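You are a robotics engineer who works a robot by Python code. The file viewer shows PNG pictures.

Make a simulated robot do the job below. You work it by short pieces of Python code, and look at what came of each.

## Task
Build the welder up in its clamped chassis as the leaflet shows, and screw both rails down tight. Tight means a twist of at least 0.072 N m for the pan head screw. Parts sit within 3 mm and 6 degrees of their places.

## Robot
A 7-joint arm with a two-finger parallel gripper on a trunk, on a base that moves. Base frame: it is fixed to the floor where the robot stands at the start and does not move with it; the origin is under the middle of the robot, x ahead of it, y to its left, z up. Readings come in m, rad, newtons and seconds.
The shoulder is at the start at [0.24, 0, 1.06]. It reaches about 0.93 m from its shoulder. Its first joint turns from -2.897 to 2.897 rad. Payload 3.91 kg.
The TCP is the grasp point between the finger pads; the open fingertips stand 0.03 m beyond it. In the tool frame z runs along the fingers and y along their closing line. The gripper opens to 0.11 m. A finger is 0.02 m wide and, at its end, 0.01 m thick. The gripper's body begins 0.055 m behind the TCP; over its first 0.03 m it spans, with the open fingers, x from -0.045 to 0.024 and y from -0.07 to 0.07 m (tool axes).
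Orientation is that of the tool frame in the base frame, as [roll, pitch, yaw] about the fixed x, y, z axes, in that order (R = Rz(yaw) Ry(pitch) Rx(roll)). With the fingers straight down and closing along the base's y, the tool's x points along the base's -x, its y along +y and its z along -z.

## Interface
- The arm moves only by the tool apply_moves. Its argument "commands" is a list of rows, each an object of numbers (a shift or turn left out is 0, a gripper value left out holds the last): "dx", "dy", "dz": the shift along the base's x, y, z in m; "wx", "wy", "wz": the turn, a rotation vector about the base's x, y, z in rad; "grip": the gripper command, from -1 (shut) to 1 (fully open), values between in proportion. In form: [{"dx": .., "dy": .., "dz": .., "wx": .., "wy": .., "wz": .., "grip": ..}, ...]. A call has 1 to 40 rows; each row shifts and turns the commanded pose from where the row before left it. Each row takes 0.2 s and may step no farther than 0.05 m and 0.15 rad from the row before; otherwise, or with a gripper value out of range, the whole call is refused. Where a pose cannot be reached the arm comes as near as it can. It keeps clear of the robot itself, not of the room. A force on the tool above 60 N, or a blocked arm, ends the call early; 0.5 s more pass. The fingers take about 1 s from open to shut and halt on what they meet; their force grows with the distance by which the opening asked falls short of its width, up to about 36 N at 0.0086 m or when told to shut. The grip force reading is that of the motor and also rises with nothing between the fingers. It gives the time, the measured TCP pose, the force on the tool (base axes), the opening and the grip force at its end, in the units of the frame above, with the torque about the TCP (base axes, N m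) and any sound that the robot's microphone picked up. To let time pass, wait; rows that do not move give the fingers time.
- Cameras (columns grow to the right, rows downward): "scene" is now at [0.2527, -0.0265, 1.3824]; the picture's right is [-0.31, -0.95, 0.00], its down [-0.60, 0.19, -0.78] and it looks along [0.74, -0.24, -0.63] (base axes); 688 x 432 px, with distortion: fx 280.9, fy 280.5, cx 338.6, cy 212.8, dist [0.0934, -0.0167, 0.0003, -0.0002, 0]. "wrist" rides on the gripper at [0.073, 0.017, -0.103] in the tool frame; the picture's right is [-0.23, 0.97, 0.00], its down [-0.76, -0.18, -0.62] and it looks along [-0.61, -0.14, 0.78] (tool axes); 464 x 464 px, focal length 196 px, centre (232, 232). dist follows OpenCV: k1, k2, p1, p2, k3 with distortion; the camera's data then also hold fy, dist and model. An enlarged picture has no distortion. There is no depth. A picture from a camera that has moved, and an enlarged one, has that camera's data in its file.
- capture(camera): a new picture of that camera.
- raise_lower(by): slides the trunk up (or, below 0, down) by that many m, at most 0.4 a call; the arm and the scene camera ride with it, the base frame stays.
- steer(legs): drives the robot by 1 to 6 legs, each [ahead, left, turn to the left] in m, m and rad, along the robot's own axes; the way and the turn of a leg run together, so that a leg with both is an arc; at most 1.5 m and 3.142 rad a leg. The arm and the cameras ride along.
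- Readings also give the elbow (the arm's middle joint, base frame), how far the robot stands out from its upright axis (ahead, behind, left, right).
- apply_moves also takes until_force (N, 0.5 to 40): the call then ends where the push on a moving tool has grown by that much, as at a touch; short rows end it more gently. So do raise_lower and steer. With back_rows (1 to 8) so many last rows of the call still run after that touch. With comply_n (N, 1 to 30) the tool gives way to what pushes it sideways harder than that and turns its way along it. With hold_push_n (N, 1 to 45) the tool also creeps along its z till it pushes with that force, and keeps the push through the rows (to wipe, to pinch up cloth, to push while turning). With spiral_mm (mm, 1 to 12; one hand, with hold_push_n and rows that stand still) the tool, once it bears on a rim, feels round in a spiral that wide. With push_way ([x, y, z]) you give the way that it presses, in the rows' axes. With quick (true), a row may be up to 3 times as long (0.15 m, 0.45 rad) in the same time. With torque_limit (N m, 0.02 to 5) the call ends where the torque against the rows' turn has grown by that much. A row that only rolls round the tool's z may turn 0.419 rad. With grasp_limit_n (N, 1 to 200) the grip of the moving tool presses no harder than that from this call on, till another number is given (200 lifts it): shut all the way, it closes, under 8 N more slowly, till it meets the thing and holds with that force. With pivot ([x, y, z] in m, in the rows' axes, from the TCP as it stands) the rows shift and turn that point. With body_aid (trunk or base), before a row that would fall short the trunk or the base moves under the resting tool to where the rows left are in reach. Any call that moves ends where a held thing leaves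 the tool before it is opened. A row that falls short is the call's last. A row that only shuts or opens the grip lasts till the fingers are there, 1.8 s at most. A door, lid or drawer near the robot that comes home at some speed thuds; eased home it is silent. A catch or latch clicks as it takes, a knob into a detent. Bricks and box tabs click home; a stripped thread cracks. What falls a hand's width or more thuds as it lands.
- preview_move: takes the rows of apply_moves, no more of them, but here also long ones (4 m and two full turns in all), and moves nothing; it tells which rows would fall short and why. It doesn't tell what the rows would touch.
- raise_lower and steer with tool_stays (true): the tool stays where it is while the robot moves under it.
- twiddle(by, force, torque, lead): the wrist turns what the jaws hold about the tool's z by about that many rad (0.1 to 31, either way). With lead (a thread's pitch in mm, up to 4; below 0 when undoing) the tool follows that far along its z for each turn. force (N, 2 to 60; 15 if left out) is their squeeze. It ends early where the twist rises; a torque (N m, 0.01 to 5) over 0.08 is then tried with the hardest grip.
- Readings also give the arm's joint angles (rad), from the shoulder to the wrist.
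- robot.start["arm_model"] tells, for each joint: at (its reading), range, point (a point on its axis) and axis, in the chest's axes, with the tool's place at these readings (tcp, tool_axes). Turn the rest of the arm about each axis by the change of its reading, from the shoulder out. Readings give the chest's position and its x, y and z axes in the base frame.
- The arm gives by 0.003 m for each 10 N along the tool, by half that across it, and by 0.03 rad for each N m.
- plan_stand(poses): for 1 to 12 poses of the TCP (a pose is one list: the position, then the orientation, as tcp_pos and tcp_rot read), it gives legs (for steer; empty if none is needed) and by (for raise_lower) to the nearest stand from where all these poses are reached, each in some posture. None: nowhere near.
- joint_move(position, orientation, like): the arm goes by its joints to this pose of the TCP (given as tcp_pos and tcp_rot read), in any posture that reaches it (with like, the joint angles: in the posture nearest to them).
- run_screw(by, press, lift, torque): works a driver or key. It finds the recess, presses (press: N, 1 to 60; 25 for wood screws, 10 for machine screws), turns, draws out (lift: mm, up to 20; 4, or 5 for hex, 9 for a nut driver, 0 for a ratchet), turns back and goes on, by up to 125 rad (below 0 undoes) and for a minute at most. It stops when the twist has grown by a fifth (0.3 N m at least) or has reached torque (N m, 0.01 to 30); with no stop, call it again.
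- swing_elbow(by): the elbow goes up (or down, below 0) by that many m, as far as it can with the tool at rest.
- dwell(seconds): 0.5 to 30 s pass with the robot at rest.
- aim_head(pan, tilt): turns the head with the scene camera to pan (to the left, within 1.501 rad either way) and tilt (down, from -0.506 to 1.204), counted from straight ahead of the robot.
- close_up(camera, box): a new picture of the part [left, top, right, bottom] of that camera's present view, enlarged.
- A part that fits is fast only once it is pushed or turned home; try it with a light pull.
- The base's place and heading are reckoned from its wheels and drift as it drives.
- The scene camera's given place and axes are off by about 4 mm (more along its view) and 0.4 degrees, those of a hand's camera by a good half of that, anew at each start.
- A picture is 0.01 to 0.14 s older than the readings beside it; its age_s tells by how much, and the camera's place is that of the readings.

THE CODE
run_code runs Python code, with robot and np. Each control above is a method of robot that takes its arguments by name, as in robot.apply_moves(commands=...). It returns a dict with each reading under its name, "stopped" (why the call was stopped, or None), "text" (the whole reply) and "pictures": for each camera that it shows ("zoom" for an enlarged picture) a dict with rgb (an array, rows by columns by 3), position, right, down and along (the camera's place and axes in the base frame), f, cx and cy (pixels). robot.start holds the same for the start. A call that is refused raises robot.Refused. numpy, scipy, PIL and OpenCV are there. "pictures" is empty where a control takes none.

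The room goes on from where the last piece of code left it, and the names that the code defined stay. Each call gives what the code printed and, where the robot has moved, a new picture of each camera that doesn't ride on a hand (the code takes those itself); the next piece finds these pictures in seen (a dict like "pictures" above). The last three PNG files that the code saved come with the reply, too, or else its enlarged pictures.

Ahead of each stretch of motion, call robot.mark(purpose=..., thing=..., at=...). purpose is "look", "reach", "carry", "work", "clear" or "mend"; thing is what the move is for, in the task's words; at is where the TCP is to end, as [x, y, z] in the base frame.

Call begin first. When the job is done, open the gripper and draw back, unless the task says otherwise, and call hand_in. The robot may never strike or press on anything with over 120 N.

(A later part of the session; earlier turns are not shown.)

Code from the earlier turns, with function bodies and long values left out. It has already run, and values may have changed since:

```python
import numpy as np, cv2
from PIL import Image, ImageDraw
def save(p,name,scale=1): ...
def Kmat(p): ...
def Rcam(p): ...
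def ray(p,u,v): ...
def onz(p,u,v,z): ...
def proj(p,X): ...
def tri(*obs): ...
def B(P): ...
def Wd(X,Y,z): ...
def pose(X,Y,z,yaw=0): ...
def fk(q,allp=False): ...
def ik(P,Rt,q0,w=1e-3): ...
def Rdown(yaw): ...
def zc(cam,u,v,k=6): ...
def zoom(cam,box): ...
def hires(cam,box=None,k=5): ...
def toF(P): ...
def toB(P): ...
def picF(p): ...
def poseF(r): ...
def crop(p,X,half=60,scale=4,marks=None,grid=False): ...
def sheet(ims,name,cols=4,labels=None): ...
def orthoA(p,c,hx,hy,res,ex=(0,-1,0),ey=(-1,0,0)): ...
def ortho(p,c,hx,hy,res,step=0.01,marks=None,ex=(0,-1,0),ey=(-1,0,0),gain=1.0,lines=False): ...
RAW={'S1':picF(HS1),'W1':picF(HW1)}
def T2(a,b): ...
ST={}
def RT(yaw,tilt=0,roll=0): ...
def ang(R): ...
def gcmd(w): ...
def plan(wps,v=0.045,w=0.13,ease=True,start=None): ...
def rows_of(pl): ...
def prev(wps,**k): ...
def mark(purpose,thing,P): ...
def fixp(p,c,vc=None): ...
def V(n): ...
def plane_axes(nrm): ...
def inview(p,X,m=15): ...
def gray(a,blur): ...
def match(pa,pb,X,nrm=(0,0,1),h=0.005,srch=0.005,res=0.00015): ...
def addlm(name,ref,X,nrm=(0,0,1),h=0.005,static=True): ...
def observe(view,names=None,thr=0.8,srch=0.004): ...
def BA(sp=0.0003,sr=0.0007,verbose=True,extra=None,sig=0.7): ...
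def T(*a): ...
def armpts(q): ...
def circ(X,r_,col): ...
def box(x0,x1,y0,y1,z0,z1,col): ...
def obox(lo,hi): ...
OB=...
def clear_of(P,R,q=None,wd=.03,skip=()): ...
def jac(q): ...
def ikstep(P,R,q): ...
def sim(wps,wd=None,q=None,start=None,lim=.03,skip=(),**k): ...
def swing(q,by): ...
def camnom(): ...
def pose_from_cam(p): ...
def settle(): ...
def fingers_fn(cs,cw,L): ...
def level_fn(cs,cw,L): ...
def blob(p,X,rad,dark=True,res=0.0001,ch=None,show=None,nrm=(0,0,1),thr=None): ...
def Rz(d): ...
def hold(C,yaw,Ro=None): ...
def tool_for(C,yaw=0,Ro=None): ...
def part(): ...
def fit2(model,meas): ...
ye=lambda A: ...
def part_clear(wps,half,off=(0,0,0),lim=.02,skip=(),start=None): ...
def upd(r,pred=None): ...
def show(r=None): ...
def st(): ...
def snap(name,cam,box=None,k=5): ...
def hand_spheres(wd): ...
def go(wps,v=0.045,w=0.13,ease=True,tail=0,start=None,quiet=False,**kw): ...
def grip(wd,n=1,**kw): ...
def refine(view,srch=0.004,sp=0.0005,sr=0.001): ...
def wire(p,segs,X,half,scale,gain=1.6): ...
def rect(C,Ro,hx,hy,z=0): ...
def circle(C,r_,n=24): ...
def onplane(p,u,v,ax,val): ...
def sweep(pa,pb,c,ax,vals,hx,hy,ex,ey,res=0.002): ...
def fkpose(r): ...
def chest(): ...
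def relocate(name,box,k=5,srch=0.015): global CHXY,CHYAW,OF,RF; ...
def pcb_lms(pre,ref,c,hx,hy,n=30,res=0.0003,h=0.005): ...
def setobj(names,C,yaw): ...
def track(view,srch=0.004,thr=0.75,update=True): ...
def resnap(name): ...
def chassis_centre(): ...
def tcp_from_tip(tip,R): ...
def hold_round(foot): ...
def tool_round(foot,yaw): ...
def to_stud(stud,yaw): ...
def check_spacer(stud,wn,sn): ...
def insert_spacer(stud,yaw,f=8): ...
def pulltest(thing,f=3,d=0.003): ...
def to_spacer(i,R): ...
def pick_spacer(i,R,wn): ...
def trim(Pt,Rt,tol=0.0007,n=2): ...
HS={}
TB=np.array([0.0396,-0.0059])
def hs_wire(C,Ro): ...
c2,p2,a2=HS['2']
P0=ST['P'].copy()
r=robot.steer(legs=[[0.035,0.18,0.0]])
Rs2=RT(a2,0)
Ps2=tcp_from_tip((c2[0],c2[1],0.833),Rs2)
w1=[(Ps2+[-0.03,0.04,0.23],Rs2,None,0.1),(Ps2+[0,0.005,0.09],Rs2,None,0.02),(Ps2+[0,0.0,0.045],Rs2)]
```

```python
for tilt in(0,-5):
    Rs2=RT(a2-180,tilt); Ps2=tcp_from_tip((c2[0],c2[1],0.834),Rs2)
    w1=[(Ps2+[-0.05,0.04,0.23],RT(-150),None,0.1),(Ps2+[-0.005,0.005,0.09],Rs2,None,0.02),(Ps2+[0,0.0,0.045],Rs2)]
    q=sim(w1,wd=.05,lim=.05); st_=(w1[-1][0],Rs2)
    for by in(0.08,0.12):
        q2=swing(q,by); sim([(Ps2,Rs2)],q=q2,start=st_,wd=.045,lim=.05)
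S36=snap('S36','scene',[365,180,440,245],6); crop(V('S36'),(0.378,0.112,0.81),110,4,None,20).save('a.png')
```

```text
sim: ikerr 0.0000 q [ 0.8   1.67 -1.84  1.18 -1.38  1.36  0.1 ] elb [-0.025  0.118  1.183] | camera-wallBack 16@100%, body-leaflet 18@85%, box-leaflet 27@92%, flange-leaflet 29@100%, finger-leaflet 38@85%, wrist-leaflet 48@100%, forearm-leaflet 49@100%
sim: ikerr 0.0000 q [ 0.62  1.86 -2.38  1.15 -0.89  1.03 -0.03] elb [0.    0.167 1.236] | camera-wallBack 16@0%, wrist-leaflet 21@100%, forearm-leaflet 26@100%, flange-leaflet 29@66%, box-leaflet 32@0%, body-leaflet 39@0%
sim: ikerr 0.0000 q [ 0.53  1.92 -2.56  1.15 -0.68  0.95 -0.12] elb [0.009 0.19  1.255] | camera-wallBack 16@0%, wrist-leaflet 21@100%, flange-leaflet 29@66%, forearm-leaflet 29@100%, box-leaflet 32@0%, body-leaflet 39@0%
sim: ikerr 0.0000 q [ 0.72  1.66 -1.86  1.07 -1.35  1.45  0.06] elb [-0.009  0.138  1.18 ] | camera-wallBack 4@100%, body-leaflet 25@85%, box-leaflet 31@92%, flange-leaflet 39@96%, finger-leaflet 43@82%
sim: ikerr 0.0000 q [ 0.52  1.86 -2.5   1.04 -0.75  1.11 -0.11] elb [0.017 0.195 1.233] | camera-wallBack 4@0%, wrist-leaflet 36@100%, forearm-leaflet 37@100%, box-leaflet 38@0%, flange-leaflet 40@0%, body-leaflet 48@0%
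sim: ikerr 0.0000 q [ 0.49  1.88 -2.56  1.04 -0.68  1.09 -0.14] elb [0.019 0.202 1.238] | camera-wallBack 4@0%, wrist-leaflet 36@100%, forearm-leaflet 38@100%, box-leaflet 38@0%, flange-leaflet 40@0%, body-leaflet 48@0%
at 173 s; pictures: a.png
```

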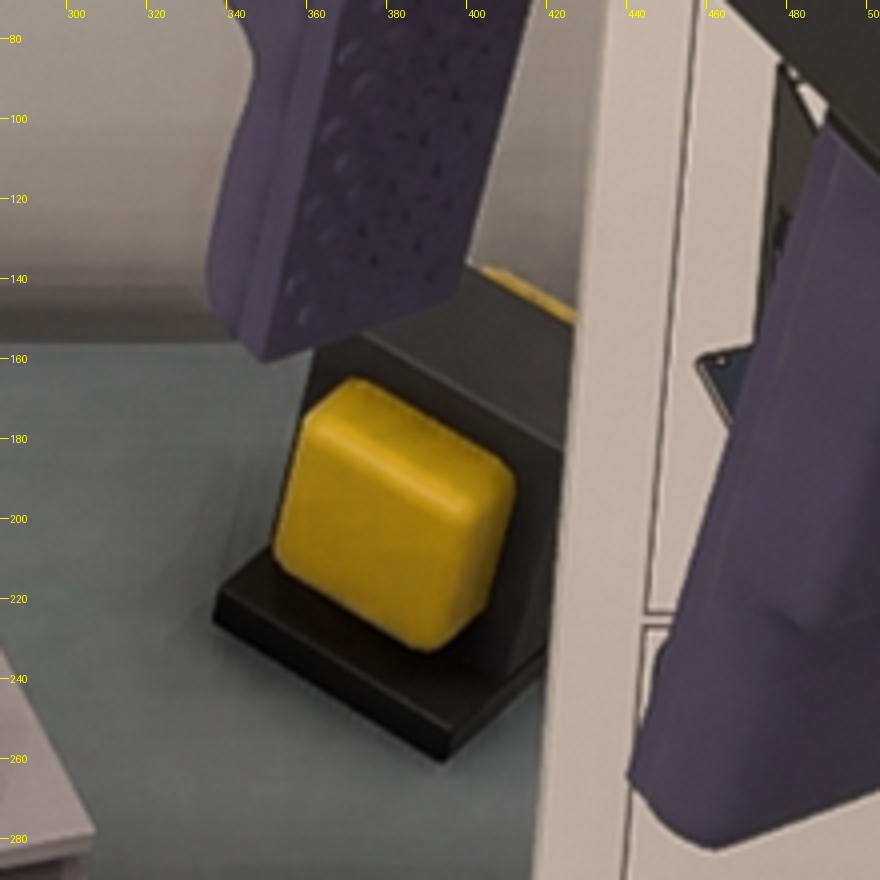

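```python
print(onz(V('S36'),337,226,.78),onz(V('S36'),394,261,.78))
Rs2=RT(a2-180,0); Ps2=tcp_from_tip((c2[0],c2[1],0.834),Rs2)
w1=[(Ps2+[-0.05,0.06,0.23],RT(-150),None,0.1),(Ps2+[-0.008,0.018,0.09],Rs2,None,0.02),(Ps2+[-0.001,0.002,0.045],Rs2)]
q=sim(w1,wd=.05,lim=.05)
go(w1,v=0.04)
upd(robot.swing_elbow(by=0.07)); ST['cmd']=None; show()
sim([(Ps2,Rs2)],wd=.045,lim=.05)
W33=snap('W33','wrist',[0,0,464,280],5); refine('W33'); save(W33,'a.png',0.6)
```

```text
[0.3717 0.1399 0.78  ] [0.3449 0.1122 0.78  ]
sim: ikerr 0.0000 q [ 0.8   1.67 -1.85  1.19 -1.37  1.35  0.11] elb [-0.025  0.118  1.185] | camera-wallBack 17@100%, body-leaflet 23@92%, flange-leaflet 30@100%, box-leaflet 33@100%, finger-leaflet 49@85%, wrist-leaflet 49@100%, forearm-leaflet 50@100%
t=176.9 P [317.5 211.5 908.7] ypr [-165.45   -0.07    0.08] F [ 0.2  0.3 -0.9] T [-0.02  0.02  0.01] w 49.7 ff 0.0 elb [-0.023  0.117  1.184] q [ 0.79  1.66 -1.84  1.19 -1.38  1.36  0.1 ]
     tcp (0.9 0.1 0.7) cam (0.0 -0.1 -0.3) fk (0.6 0.4 -0.6) pred (-0.0 -1.2 0.3) chest z 1.1579
t=177.9 P [317.7 211.6 908.9] ypr [-165.48   -0.07   -0.  ] F [-0.5 -0.3  0.2] T [-0.   -0.02 -0.03] w 49.7 ff 0.0 elb [-0.01   0.158  1.252] q [ 0.67  1.9  -2.26  1.19 -0.95  1.12 -0.  ]
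     tcp (0.9 0.0 0.0) cam (-0.3 1.2 0.1) fk (0.7 -0.1 -0.6) pred - chest z 1.1584
sim: ikerr 0.0000 q [ 0.65  1.83 -2.3   1.15 -0.98  1.06 -0.  ] elb [-0.003  0.158  1.226] | camera-wallBack 16@100%, wrist-leaflet 21@100%, forearm-leaflet 24@100%, flange-leaflet 30@66%, box-leaflet 34@0%, body-leaflet 39@0%
scene [ 2.15 -2.82 -3.15 -5.61 -0.76 -1.25] +- [0.36 0.48 0.37 0.59 0.44 0.43]
wrist [ 0.87  0.99  2.67  2.2  -3.09 -3.82] +- [0.11 0.2  0.3  0.52 0.5  0.47]
W33 2 med 0.15 >3px: 0 [ 0.22  0.03 -0.2  -0.18 -0.24 -0.22]
at 178 s; pictures: scene, a.png
```

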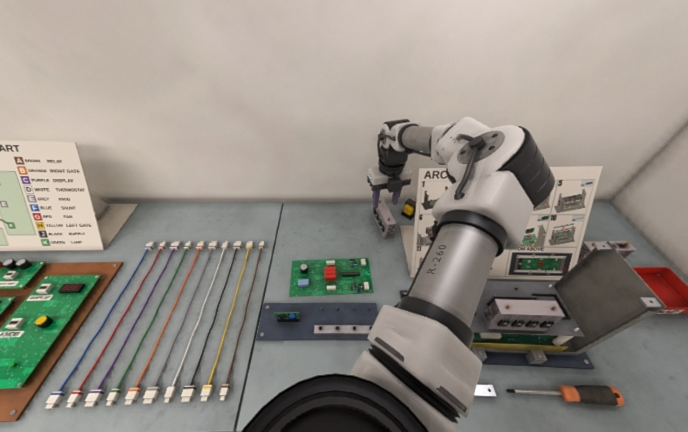

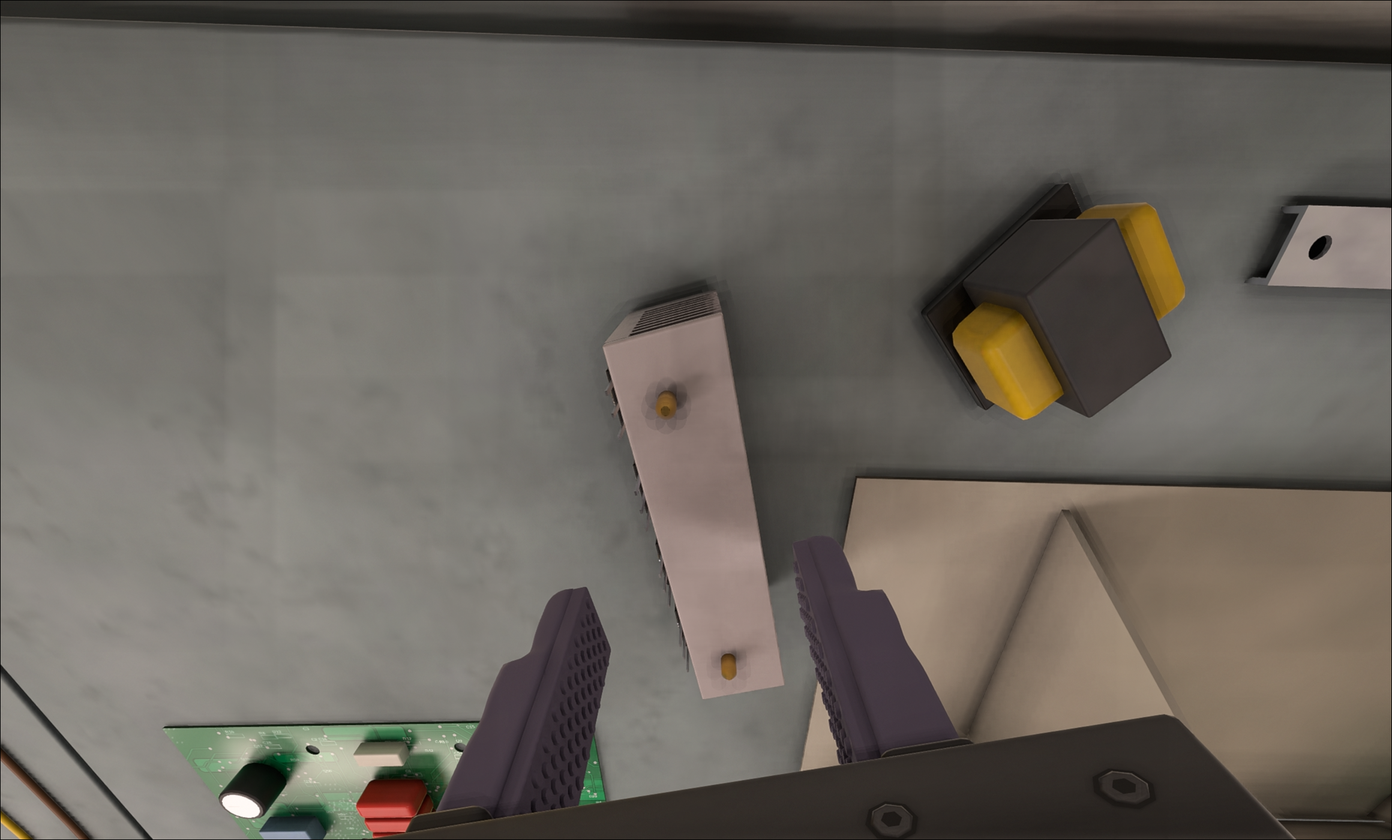

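```python
p=V('W33'); Pq=np.array([onz(p,u/.6,v/.6,0.8497) for u,v in((603,347),(721,312),(784,686),(703,698))]); print(Pq*1e3)
c2=Pq.mean(0); d=(Pq[0]+Pq[1])-(Pq[2]+Pq[3]); a2=np.degrees(np.arctan2(d[1],d[0])); print(c2*1e3,a2)
S37=snap('S37','scene',[365,180,440,245],6); observe('S37')
sheet([crop(V('S37'),(0.378,0.112,0.81),110,3.6,None,20),crop(p,(1055/.6,300/.6),260,1.53,None,50)],'b.png',2)
print('rail end',[onz(p,u/.6,v/.6,z)*1e3 for u,v,z in((1307,206,.79),(1268,286,.79),(1284,210,.78),(1246,281,.78),(1320,247,.79))])
Rs2=RT(a2-180,0); Ps2=tcp_from_tip((c2[0],c2[1],0.834),Rs2)
go([(Ps2+[0,0,0.02],Rs2,0.044,0.005),(Ps2,Rs2)],v=0.015); grip(0.0)
W34=snap('W34','wrist',[60,0,400,260],5); refine('W34')
ortho(V('W34'),(c2[0],c2[1],0.8497),0.04,0.065,0.00013,gain=1.2).save('a.png')
```

```text
[[368.7736 235.097  849.7   ]
 [376.4542 207.4731 849.7   ]
 [268.9304 180.2891 849.7   ]
 [262.8582 207.9606 849.7   ]]
[319.2541 207.7049 849.7   ] 14.27870846676762
rail end [array([400.6968,  38.7625, 790.    ]), array([381.842,  38.076, 790.   ]), array([400.0413,  37.1391, 780.    ]), array([382.5285,  37.9682, 780.    ]), array([391.5923,  28.6739, 790.    ])]
t=179.2 P [319.2 205.1 862. ] ypr [-166.02   -0.02    0.08] F [ 0.5 -0.3  0.5] T [-0.01 -0.03  0.  ] w 43.4 ff 0.1 elb [-0.006  0.145  1.209] q [ 0.69  1.77 -2.19  1.14 -1.09  1.12  0.03]
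     tcp (-0.0 -0.1 0.5) cam (-0.3 0.1 -0.7) fk (0.9 -0.3 -0.7) pred (0.0 2.6 2.0) chest z 1.1555
t=180.4 P [319.2 205.5 862.2] ypr [-166.      0.03    0.06] F [0.7 0.  0.1] T [-0.02  0.04 -0.01] w 28.6 ff 35.6 elb [-0.006  0.145  1.209] q [ 0.69  1.77 -2.19  1.14 -1.09  1.12  0.03]
     tcp (0.0 -0.0 0.7) cam (-0.2 0.2 -0.5) fk (1.5 -0.0 -0.1) pred (-0.0 -0.4 -0.2) chest z 1.1556
   > mean force: [0.4, 0.17, 0.29]
scene [ 2.15 -2.82 -3.15 -5.61 -0.76 -1.25] +- [0.36 0.48 0.36 0.59 0.44 0.42]
wrist [ 0.87  0.99  2.67  2.2  -3.09 -3.82] +- [0.11 0.2  0.3  0.52 0.49 0.47]
at 180 s; pictures: scene, b.png, a.png
```

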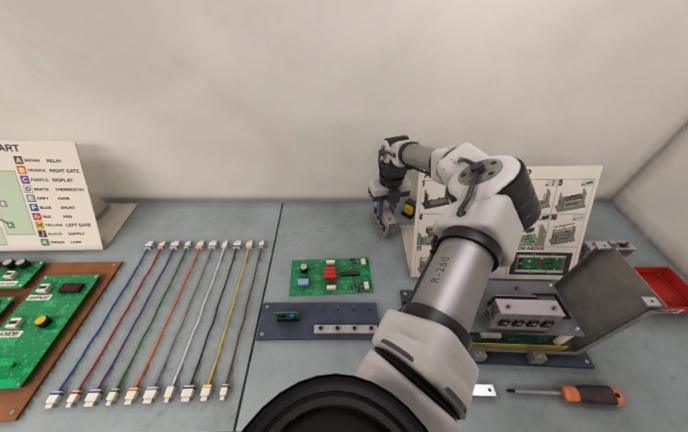

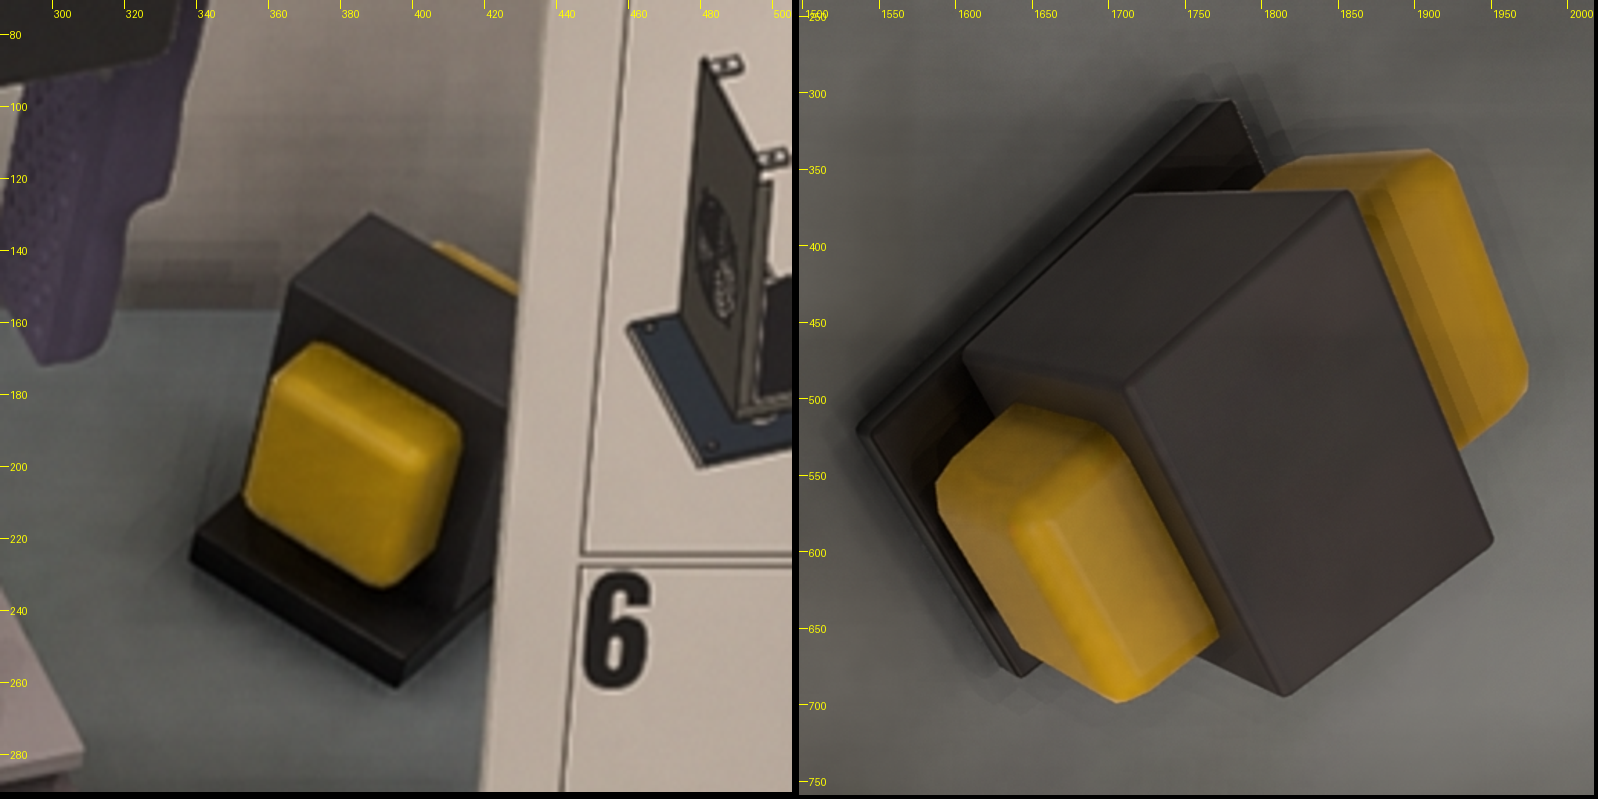

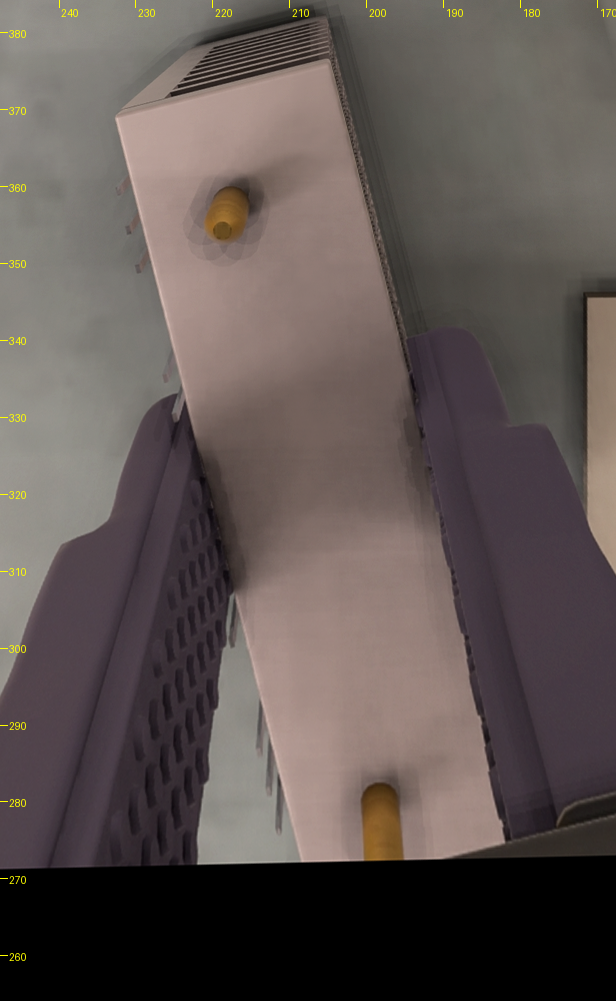

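```python
import inspect
hold((0.3188,0.2083,0.780),-76.0); st()
Ph,Rh=tool_for((TB[0],TB[1],0.900),-180); print(Ph,ang(Rh))
P0=ST['P'].copy()
wps=[(P0+[0,0,0.02],None,None,0.01),(P0+[-0.01,0.02,0.12],RT(-170),None,0.05),((0.25,0.22,1.14),RT(-200),None,0.06),((0.10,0.07,1.15),RT(-255),None,0.05),((Ph[0],Ph[1],1.11),Rh,None,0.04),(Ph,Rh)]
q=sim(wps); part_clear(wps,np.array([.0165,.055,.04]),(0.001,0,0.04),lim=.04)
prev(wps)
im=Image.fromarray(seen['scene']['rgb']); im.save('a.png')
```

```text
part [318.8 208.3 780. ] rot [ -0.   0. -76.]
[ 0.0368 -0.0056  0.9822] [89.9985  0.0295  0.0643]
sim: ikerr 0.0000 q [ 1.7   1.99 -1.82  1.84 -1.21  1.23  1.6 ] elb [-0.308  0.018  1.294] | body-leaflet 13@15%, camera-wallBack 15@0%, wrist-leaflet 19@0%, forearm-leaflet 19@0%, flange-leaflet 27@2%, finger-fin 30@100%
part: bench 0.0@0%, deck 7.0@100%, leaflet 17.5@43%, fin 19.1@96%, stand 26.0@0%
21 rows: every row is in reach
at 180 s; pictures: scene, a.png
```

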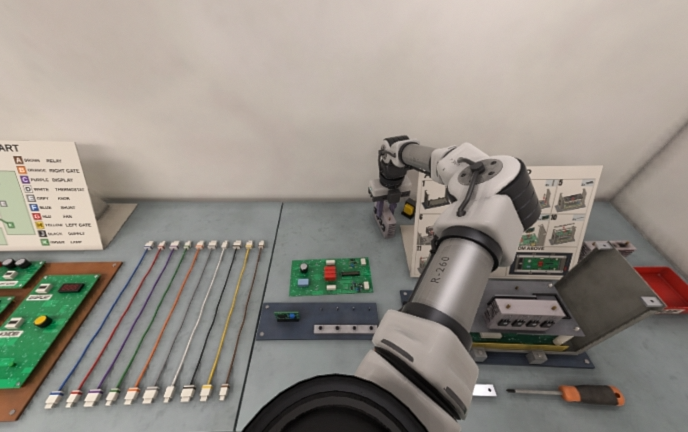

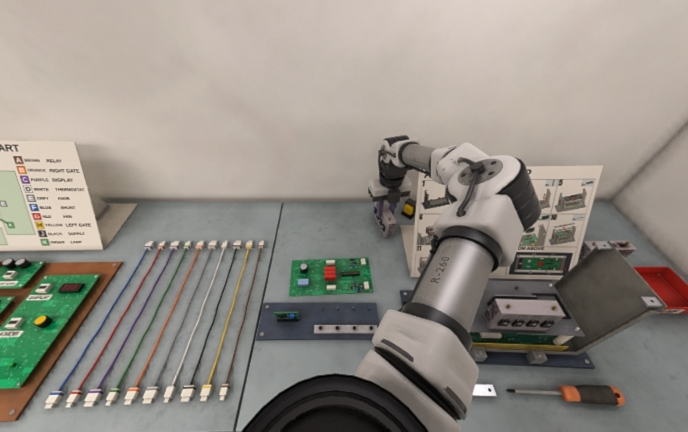

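```python
wps=[(P0+[0,0.002,0.015],None,None,0.008),(P0+[-0.01,0.04,0.10],RT(-168),None,0.05),((0.25,0.24,1.14),RT(-200),None,0.06),((0.10,0.07,1.16),RT(-255),None,0.05),((Ph[0],Ph[1],1.11),Rh,None,0.04),(Ph,Rh)]
q=sim(wps,lim=.04); part_clear(wps,np.array([.0165,.055,.04]),(0.001,0,0.04),lim=.05)
prev(wps)
```

```text
sim: ikerr 0.0000 q [ 1.7   1.98 -1.82  1.84 -1.22  1.24  1.6 ] elb [-0.309  0.017  1.292] | camera-wallBack 15@0%, wrist-leaflet 19@0%, forearm-leaflet 19@0%, body-leaflet 27@15%, flange-leaflet 29@0%, finger-fin 30@100%, finger-hsF 32@100%
part: bench 0.0@0%, deck 7.0@100%, fin 19.1@96%, stand 26.0@0%, leaflet 28.0@43%, hsF 43.1@91%, tabBL 49.3@70%
21 rows: every row is in reach
at 180 s; pictures: scene
```

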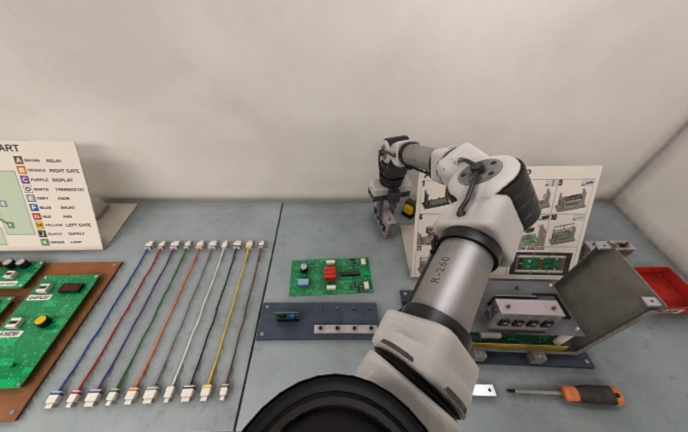

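```python
ST['load']=3.4
mark('carry','heat sink',tool_for((TB[0],TB[1],0.8855),-180)[0])
r=go(wps,v=0.035,w=0.12,tail=1); st()
snap('W35','wrist'); refine('W35'); st()
snap('S38','scene',[400,180,688,400]); 
C,Ro=part()
sheet([wire(V('W35'),hs_wire(C,Ro),C+[0,0,0.03],700,0.7),wire(V('S38'),hs_wire(C,Ro),C+[0,0,0.03],330,1.5)],'a.png',cols=2)
```

```text
t=186.0 P [ 37.9  -5.  982.9] ypr [90.36  0.06 -0.23] F [ 0.1 -0.1 -4.2] T [ 0.01  0.   -0.01] w 28.6 ff 36.4 elb [-0.32  -0.001  1.227] q [ 1.72  1.76 -1.64  1.83 -1.4   1.46  1.66]
     tcp (1.6 0.2 -0.1) cam (-0.9 1.9 0.1) fk (1.9 -0.2 0.5) pred (-1.1 -0.6 -0.7) chest z 1.1591
     part [ 40.29  -5.28 900.67] rot [  -0.46   -0.04 -179.64]
scene [ 2.2  -2.65 -3.25 -5.52 -0.63 -1.36] +- [0.34 0.47 0.36 0.58 0.43 0.41]
wrist [ 0.82  0.99  2.82  1.93 -2.93 -3.65] +- [0.1  0.2  0.29 0.47 0.47 0.46]
W35 21 med 0.21 >3px: 0 [ 0.84  0.6  -0.34  0.89  0.28 -0.45]
tool now [ 38.8  -4.4 982.6] [90.33  0.   -0.24]
     part [ 41.11  -4.6  900.33] rot [  -0.48    0.04 -179.67]
at 186 s; pictures: scene, a.png
```

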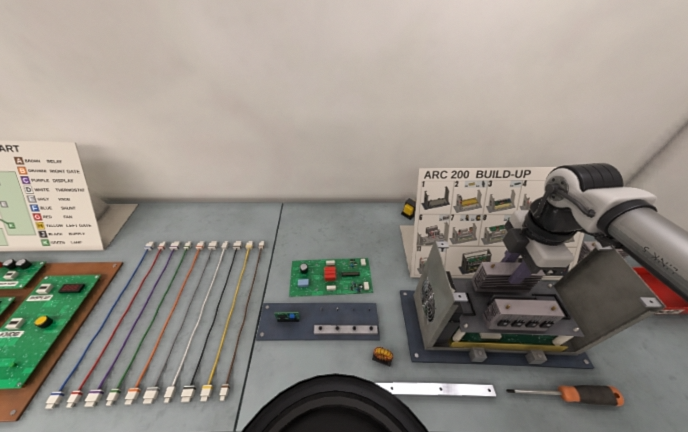

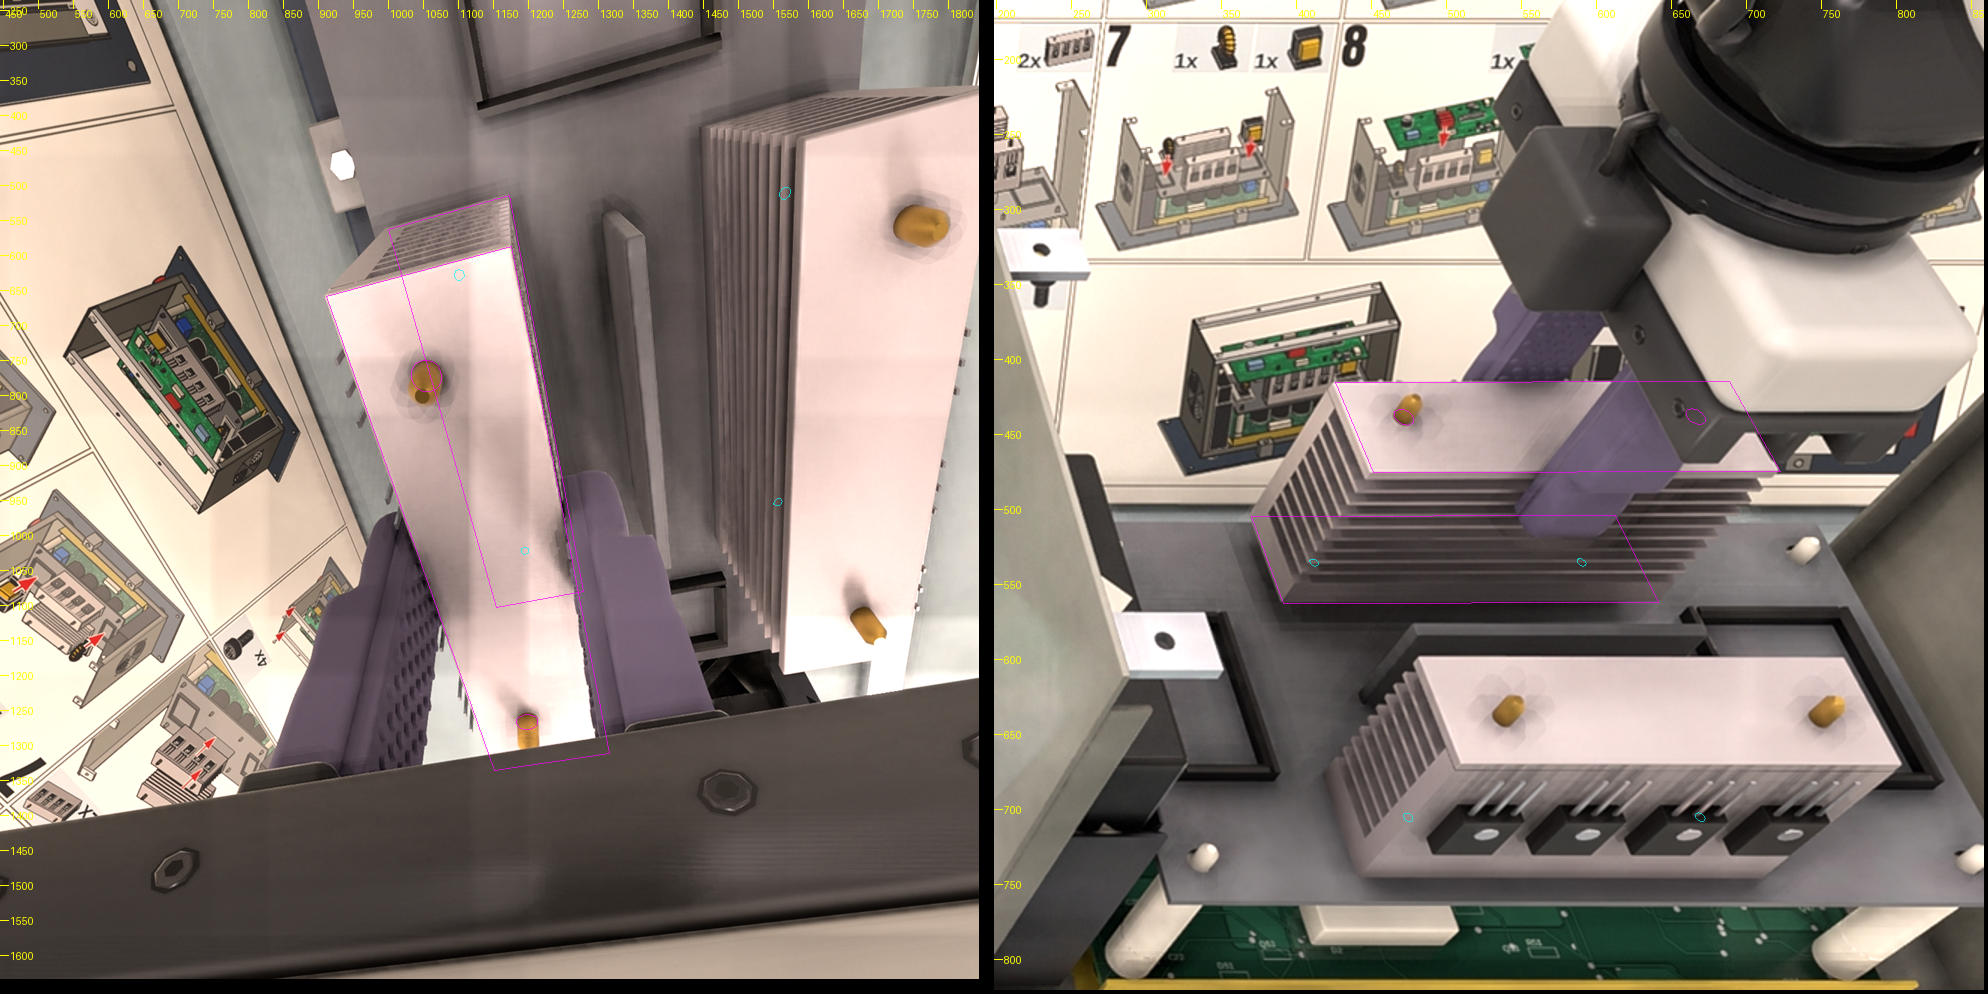

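```python
Pt,Rt=tool_for((TB[0],TB[1],0.8985),-180)
trim(Pt,Rt,tol=0.001,n=1)
Pe,Re=tool_for((TB[0],TB[1],0.881),-180)
r=go([(Pe,Re)],v=0.0025,ease=False,until_force=10); st()
snap('S39','scene',[400,180,688,400]); 
C,Ro=part()
wire(V('S39'),hs_wire(C,Ro),C+[0,0,0.03],330,2).save('a.png')
```

```text
t=186.9 P [ 35.7  -5.8 981.4] ypr [89.85  0.04  0.28] F [-0.5 -0.5 -3.2] T [ 0.    0.02 -0.01] w 28.6 ff 36.0 elb [-0.326 -0.004  1.224] q [ 1.74  1.76 -1.64  1.84 -1.41  1.45  1.66]
     tcp (0.7 -1.7 -0.2) cam (-0.7 1.2 0.5) fk (0.1 -0.3 0.2) pred (1.1 0.2 -0.6) chest z 1.1591
     part [ 38.76  -6.13 899.13] rot [ -0.33   0.01 179.85]
t=189.3 P [ 36.   -4.4 967.8] ypr [89.9   0.03  0.25] F [ 1.1 -0.1 -2.4] T [ 0.02  0.01 -0.02] w 28.6 ff 36.5 elb [-0.325 -0.003  1.216] q [ 1.73  1.74 -1.67  1.85 -1.43  1.43  1.67]
     tcp (0.0 0.0 0.0) cam (0.5 0.8 -0.1) fk (0.9 -0.6 0.5) pred - chest z 1.1590
   > stopped in row 8: the force on the tool changed by as much as was asked; the commanded pose now lies on the row's line, as far along as the tool got
     part [ 39.08  -4.71 885.57] rot [ -0.29  -0.   179.9 ]
at 189 s; pictures: scene, a.png
```

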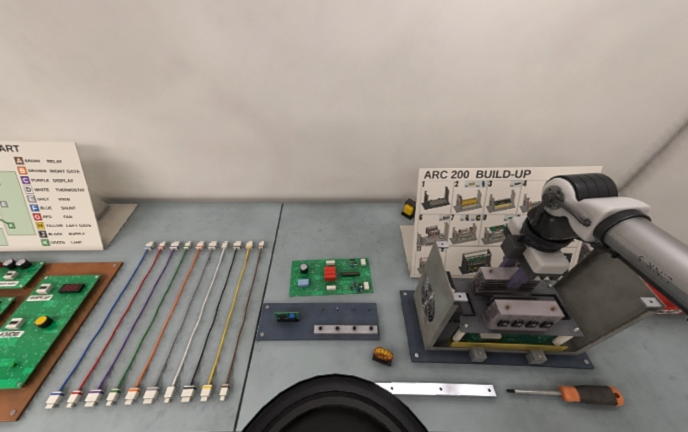

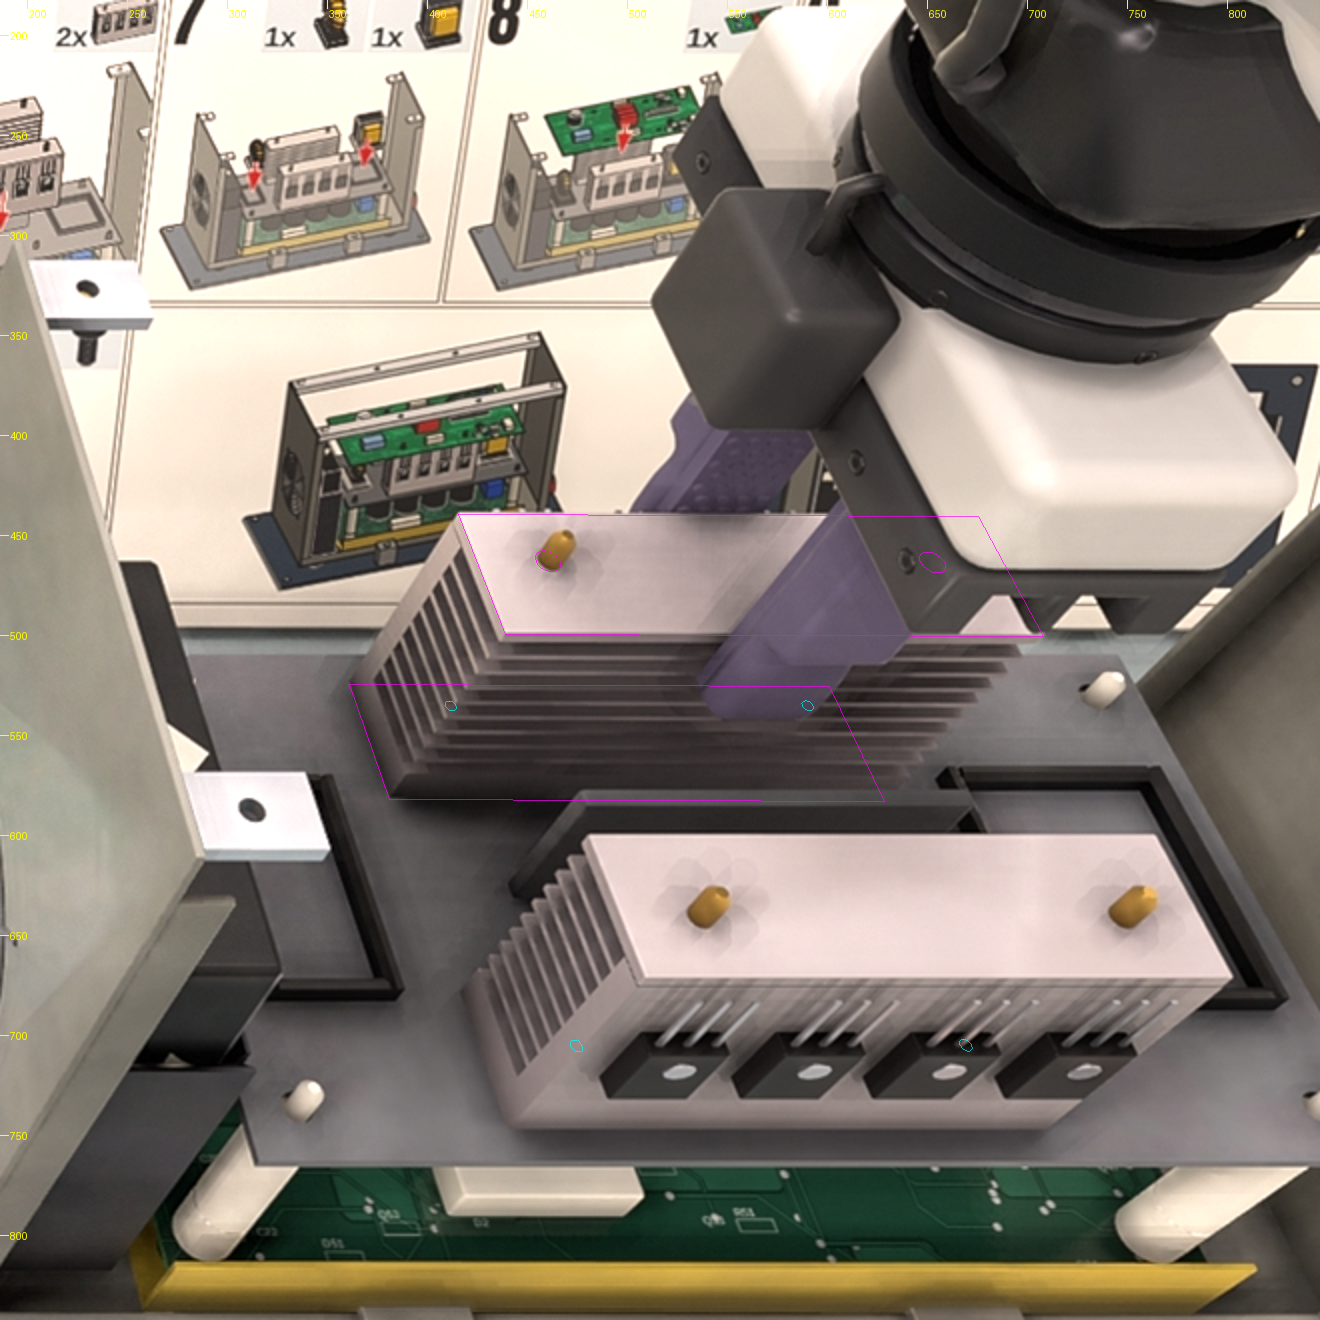

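```python
snap('S40','scene',[330,300,440,410],k=6); 
Xt=np.array([-0.07,0.255,0.80])
c=[]
for n in RAW:
    p=V(n)
    if inview(p,Xt,30):
        d=np.linalg.norm(Xt-p['position']); c.append((d/p['f']*1e3,n,np.round(p['position'],2)))
c.sort(key=lambda a:a[0])
for a in c: print(a)
ims=[];lab=[]
for g,n,pos in c[:16]:
    p=V(n); h=int(45/g); q=dict(p); q['rgb']=np.clip(p['rgb']*1.4,0,255).astype(np.uint8); ims.append(crop(q,Xt,h,230/h,grid=50)); lab.append(n)
sheet(ims,'a.png',4,lab)
```

```text
(np.float64(0.22796011051188497), 'W25', array([0.05, 0.38, 0.94]))
(np.float64(0.250156455548902), 'W22', array([0.05, 0.42, 0.94]))
(np.float64(0.2502023948638738), 'W24', array([0.05, 0.38, 0.98]))
(np.float64(0.27685235211508247), 'W21', array([0.05, 0.42, 0.98]))
(np.float64(0.28732958615325177), 'W20', array([-0.03,  0.1 ,  1.03]))
(np.float64(0.3178954281345248), 'W17', array([0.07, 0.1 , 1.03]))
(np.float64(0.3424520689541519), 'W30', array([-0.06,  0.52,  1.01]))
(np.float64(0.343980091724442), 'W7', array([0.16, 0.26, 1.04]))
(np.float64(0.36210013368370864), 'W9', array([0.02, 0.17, 1.13]))
(np.float64(0.4146074105449), 'S40', array([-0.29,  0.35,  1.47]))
(np.float64(0.4400162521157046), 'S19', array([-0.32,  0.02,  1.47]))
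(np.float64(0.45453170265852183), 'W35', array([ 0.02, -0.08,  1.08]))
(np.float64(0.4805888698763908), 'S1', array([-0.34,  0.  ,  1.38]))
(np.float64(0.4813974489580729), 'W2', array([0.24, 0.46, 1.09]))
(np.float64(0.5015058866038894), 'S35', array([-0.29,  0.35,  1.47]))
(np.float64(0.5088557048888173), 'S20', array([-0.32,  0.17,  1.47]))
(np.float64(0.5278443280278131), 'S15', array([-0.32,  0.02,  1.47]))
(np.float64(0.536296676650657), 'S2', array([-0.34,  0.  ,  1.47]))
(np.float64(0.539731742322081), 'S3', array([-0.34,  0.  ,  1.48]))
(np.float64(0.6076681004179039), 'W1', array([-0.11,  0.02,  1.35]))
(np.float64(0.8285802515023345), 'S34', array([-0.32,  0.17,  1.47]))
at 189 s; pictures: a.png
```

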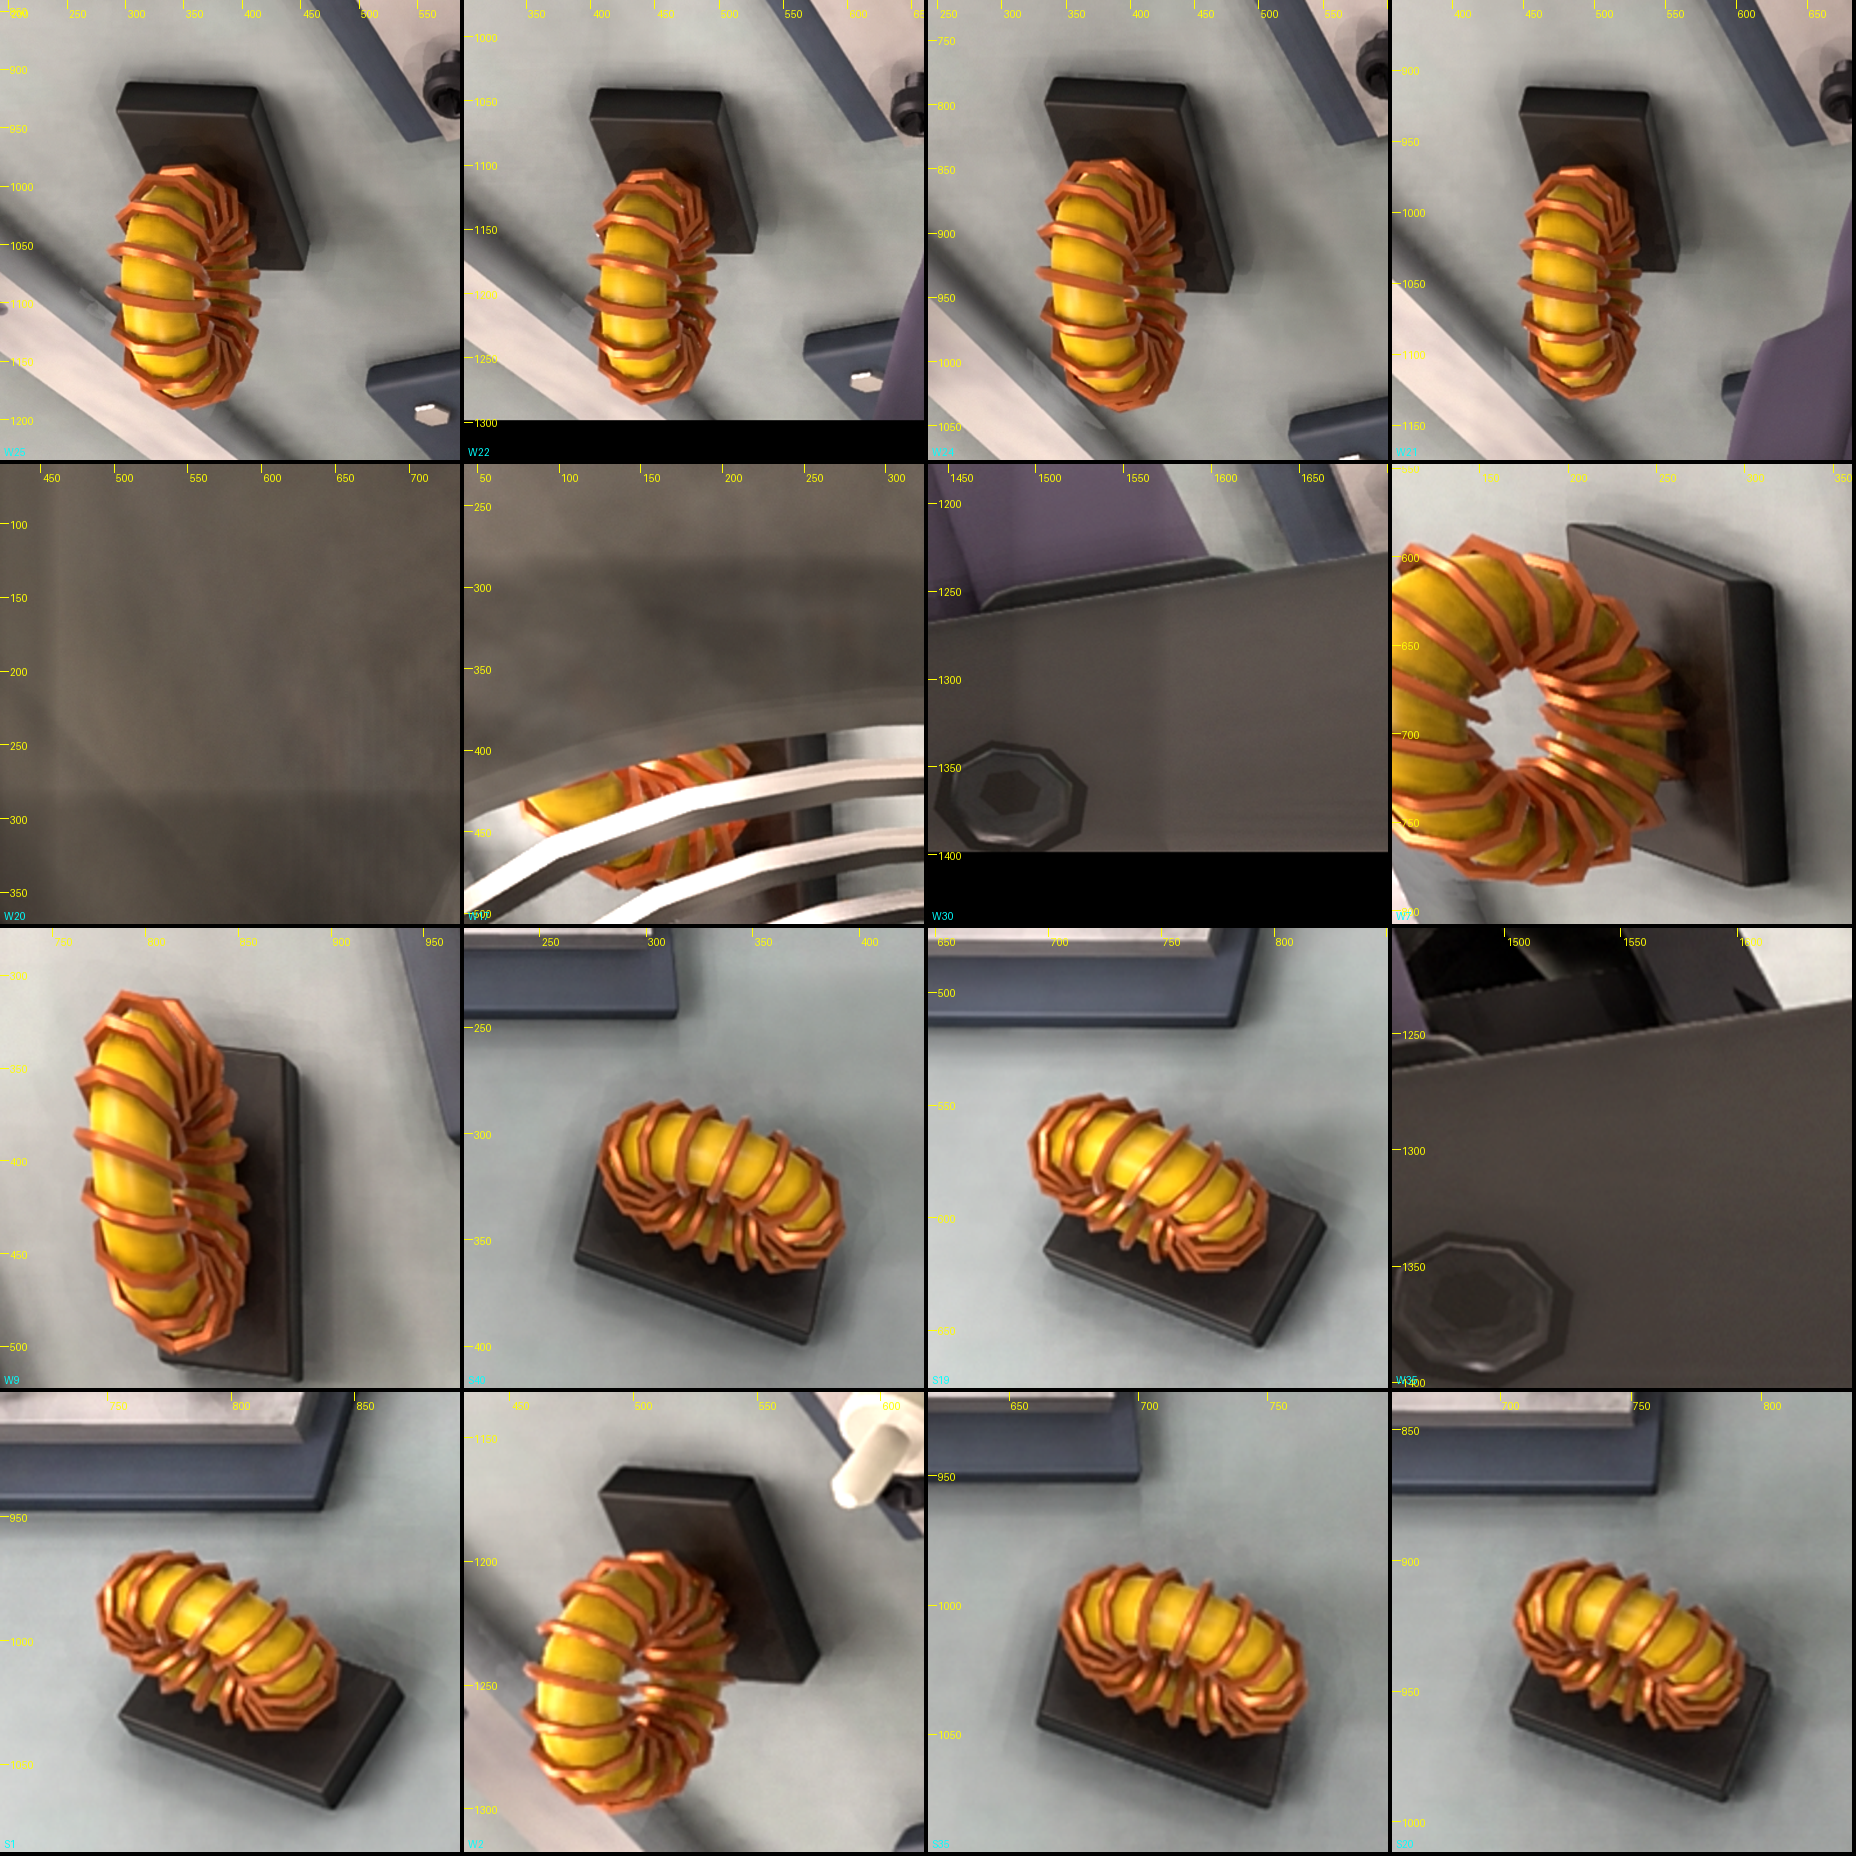

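```python
def sh2uv(i,x,y):
    g,n,_=c[i];p=V(n);h=int(45/g);s=230/h;uv=proj(p,Xt);u0,v0=int(round(uv[0]))-h,int(round(uv[1]))-h
    return p,u0+(x-(i%4)*464)/s-.5,v0+(y-(i//4)*464)/s-.5
for nm,i,x,y,z in [('A bot',0,125,82,.78),('B bot',0,258,87,.78),('C bot',0,309,240,.78),('A bot',2,1053,77,.78),('B bot',2,1186,84,.78),('C bot',2,1234,268,.78),('bot',7,1773,583,.78),('bot',7,1788,881,.78),('bot',10,1258,1347,.78),('bot',10,1326,1228,.78),('bot',10,1047,1262,.78),('bot',9,806,1344,.78),('bot',9,575,1263,.78)]:
    print(nm,c[i][1],np.round(onz(*sh2uv(i,x,y),z)*1e3,1))
print(tri(sh2uv(0,116,111),sh2uv(2,1044,102),sh2uv(13,598,1496)))
print(tri(sh2uv(0,304,269),sh2uv(2,1228,292),sh2uv(13,803,1683)))
```

```text
A bot W25 [-81.4 274.9 780. ]
B bot W25 [-60.7 267.9 780. ]
C bot W25 [-73.7 230.  780. ]
A bot W24 [-81.4 275.1 780. ]
B bot W24 [-60.9 268.2 780. ]
C bot W24 [-74.2 229.3 780. ]
bot W7 [-60.8 268.7 780. ]
bot W7 [-74.4 229.5 780. ]
bot S19 [-93.7 237.1 780. ]
bot S19 [-74.  229.8 780. ]
bot S19 [-80.  276.8 780. ]
bot S40 [-93.7 236.1 780. ]
bot S40 [-80.7 275.1 780. ]
(array([-0.0807,  0.2751,  0.7877]), [0.0001, 0.0002, 0.0002])
(array([-0.0739,  0.2296,  0.7873]), [0.0002, 0.0002, 0.0001])
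at 189 s; pictures: none, as the robot has not moved
```

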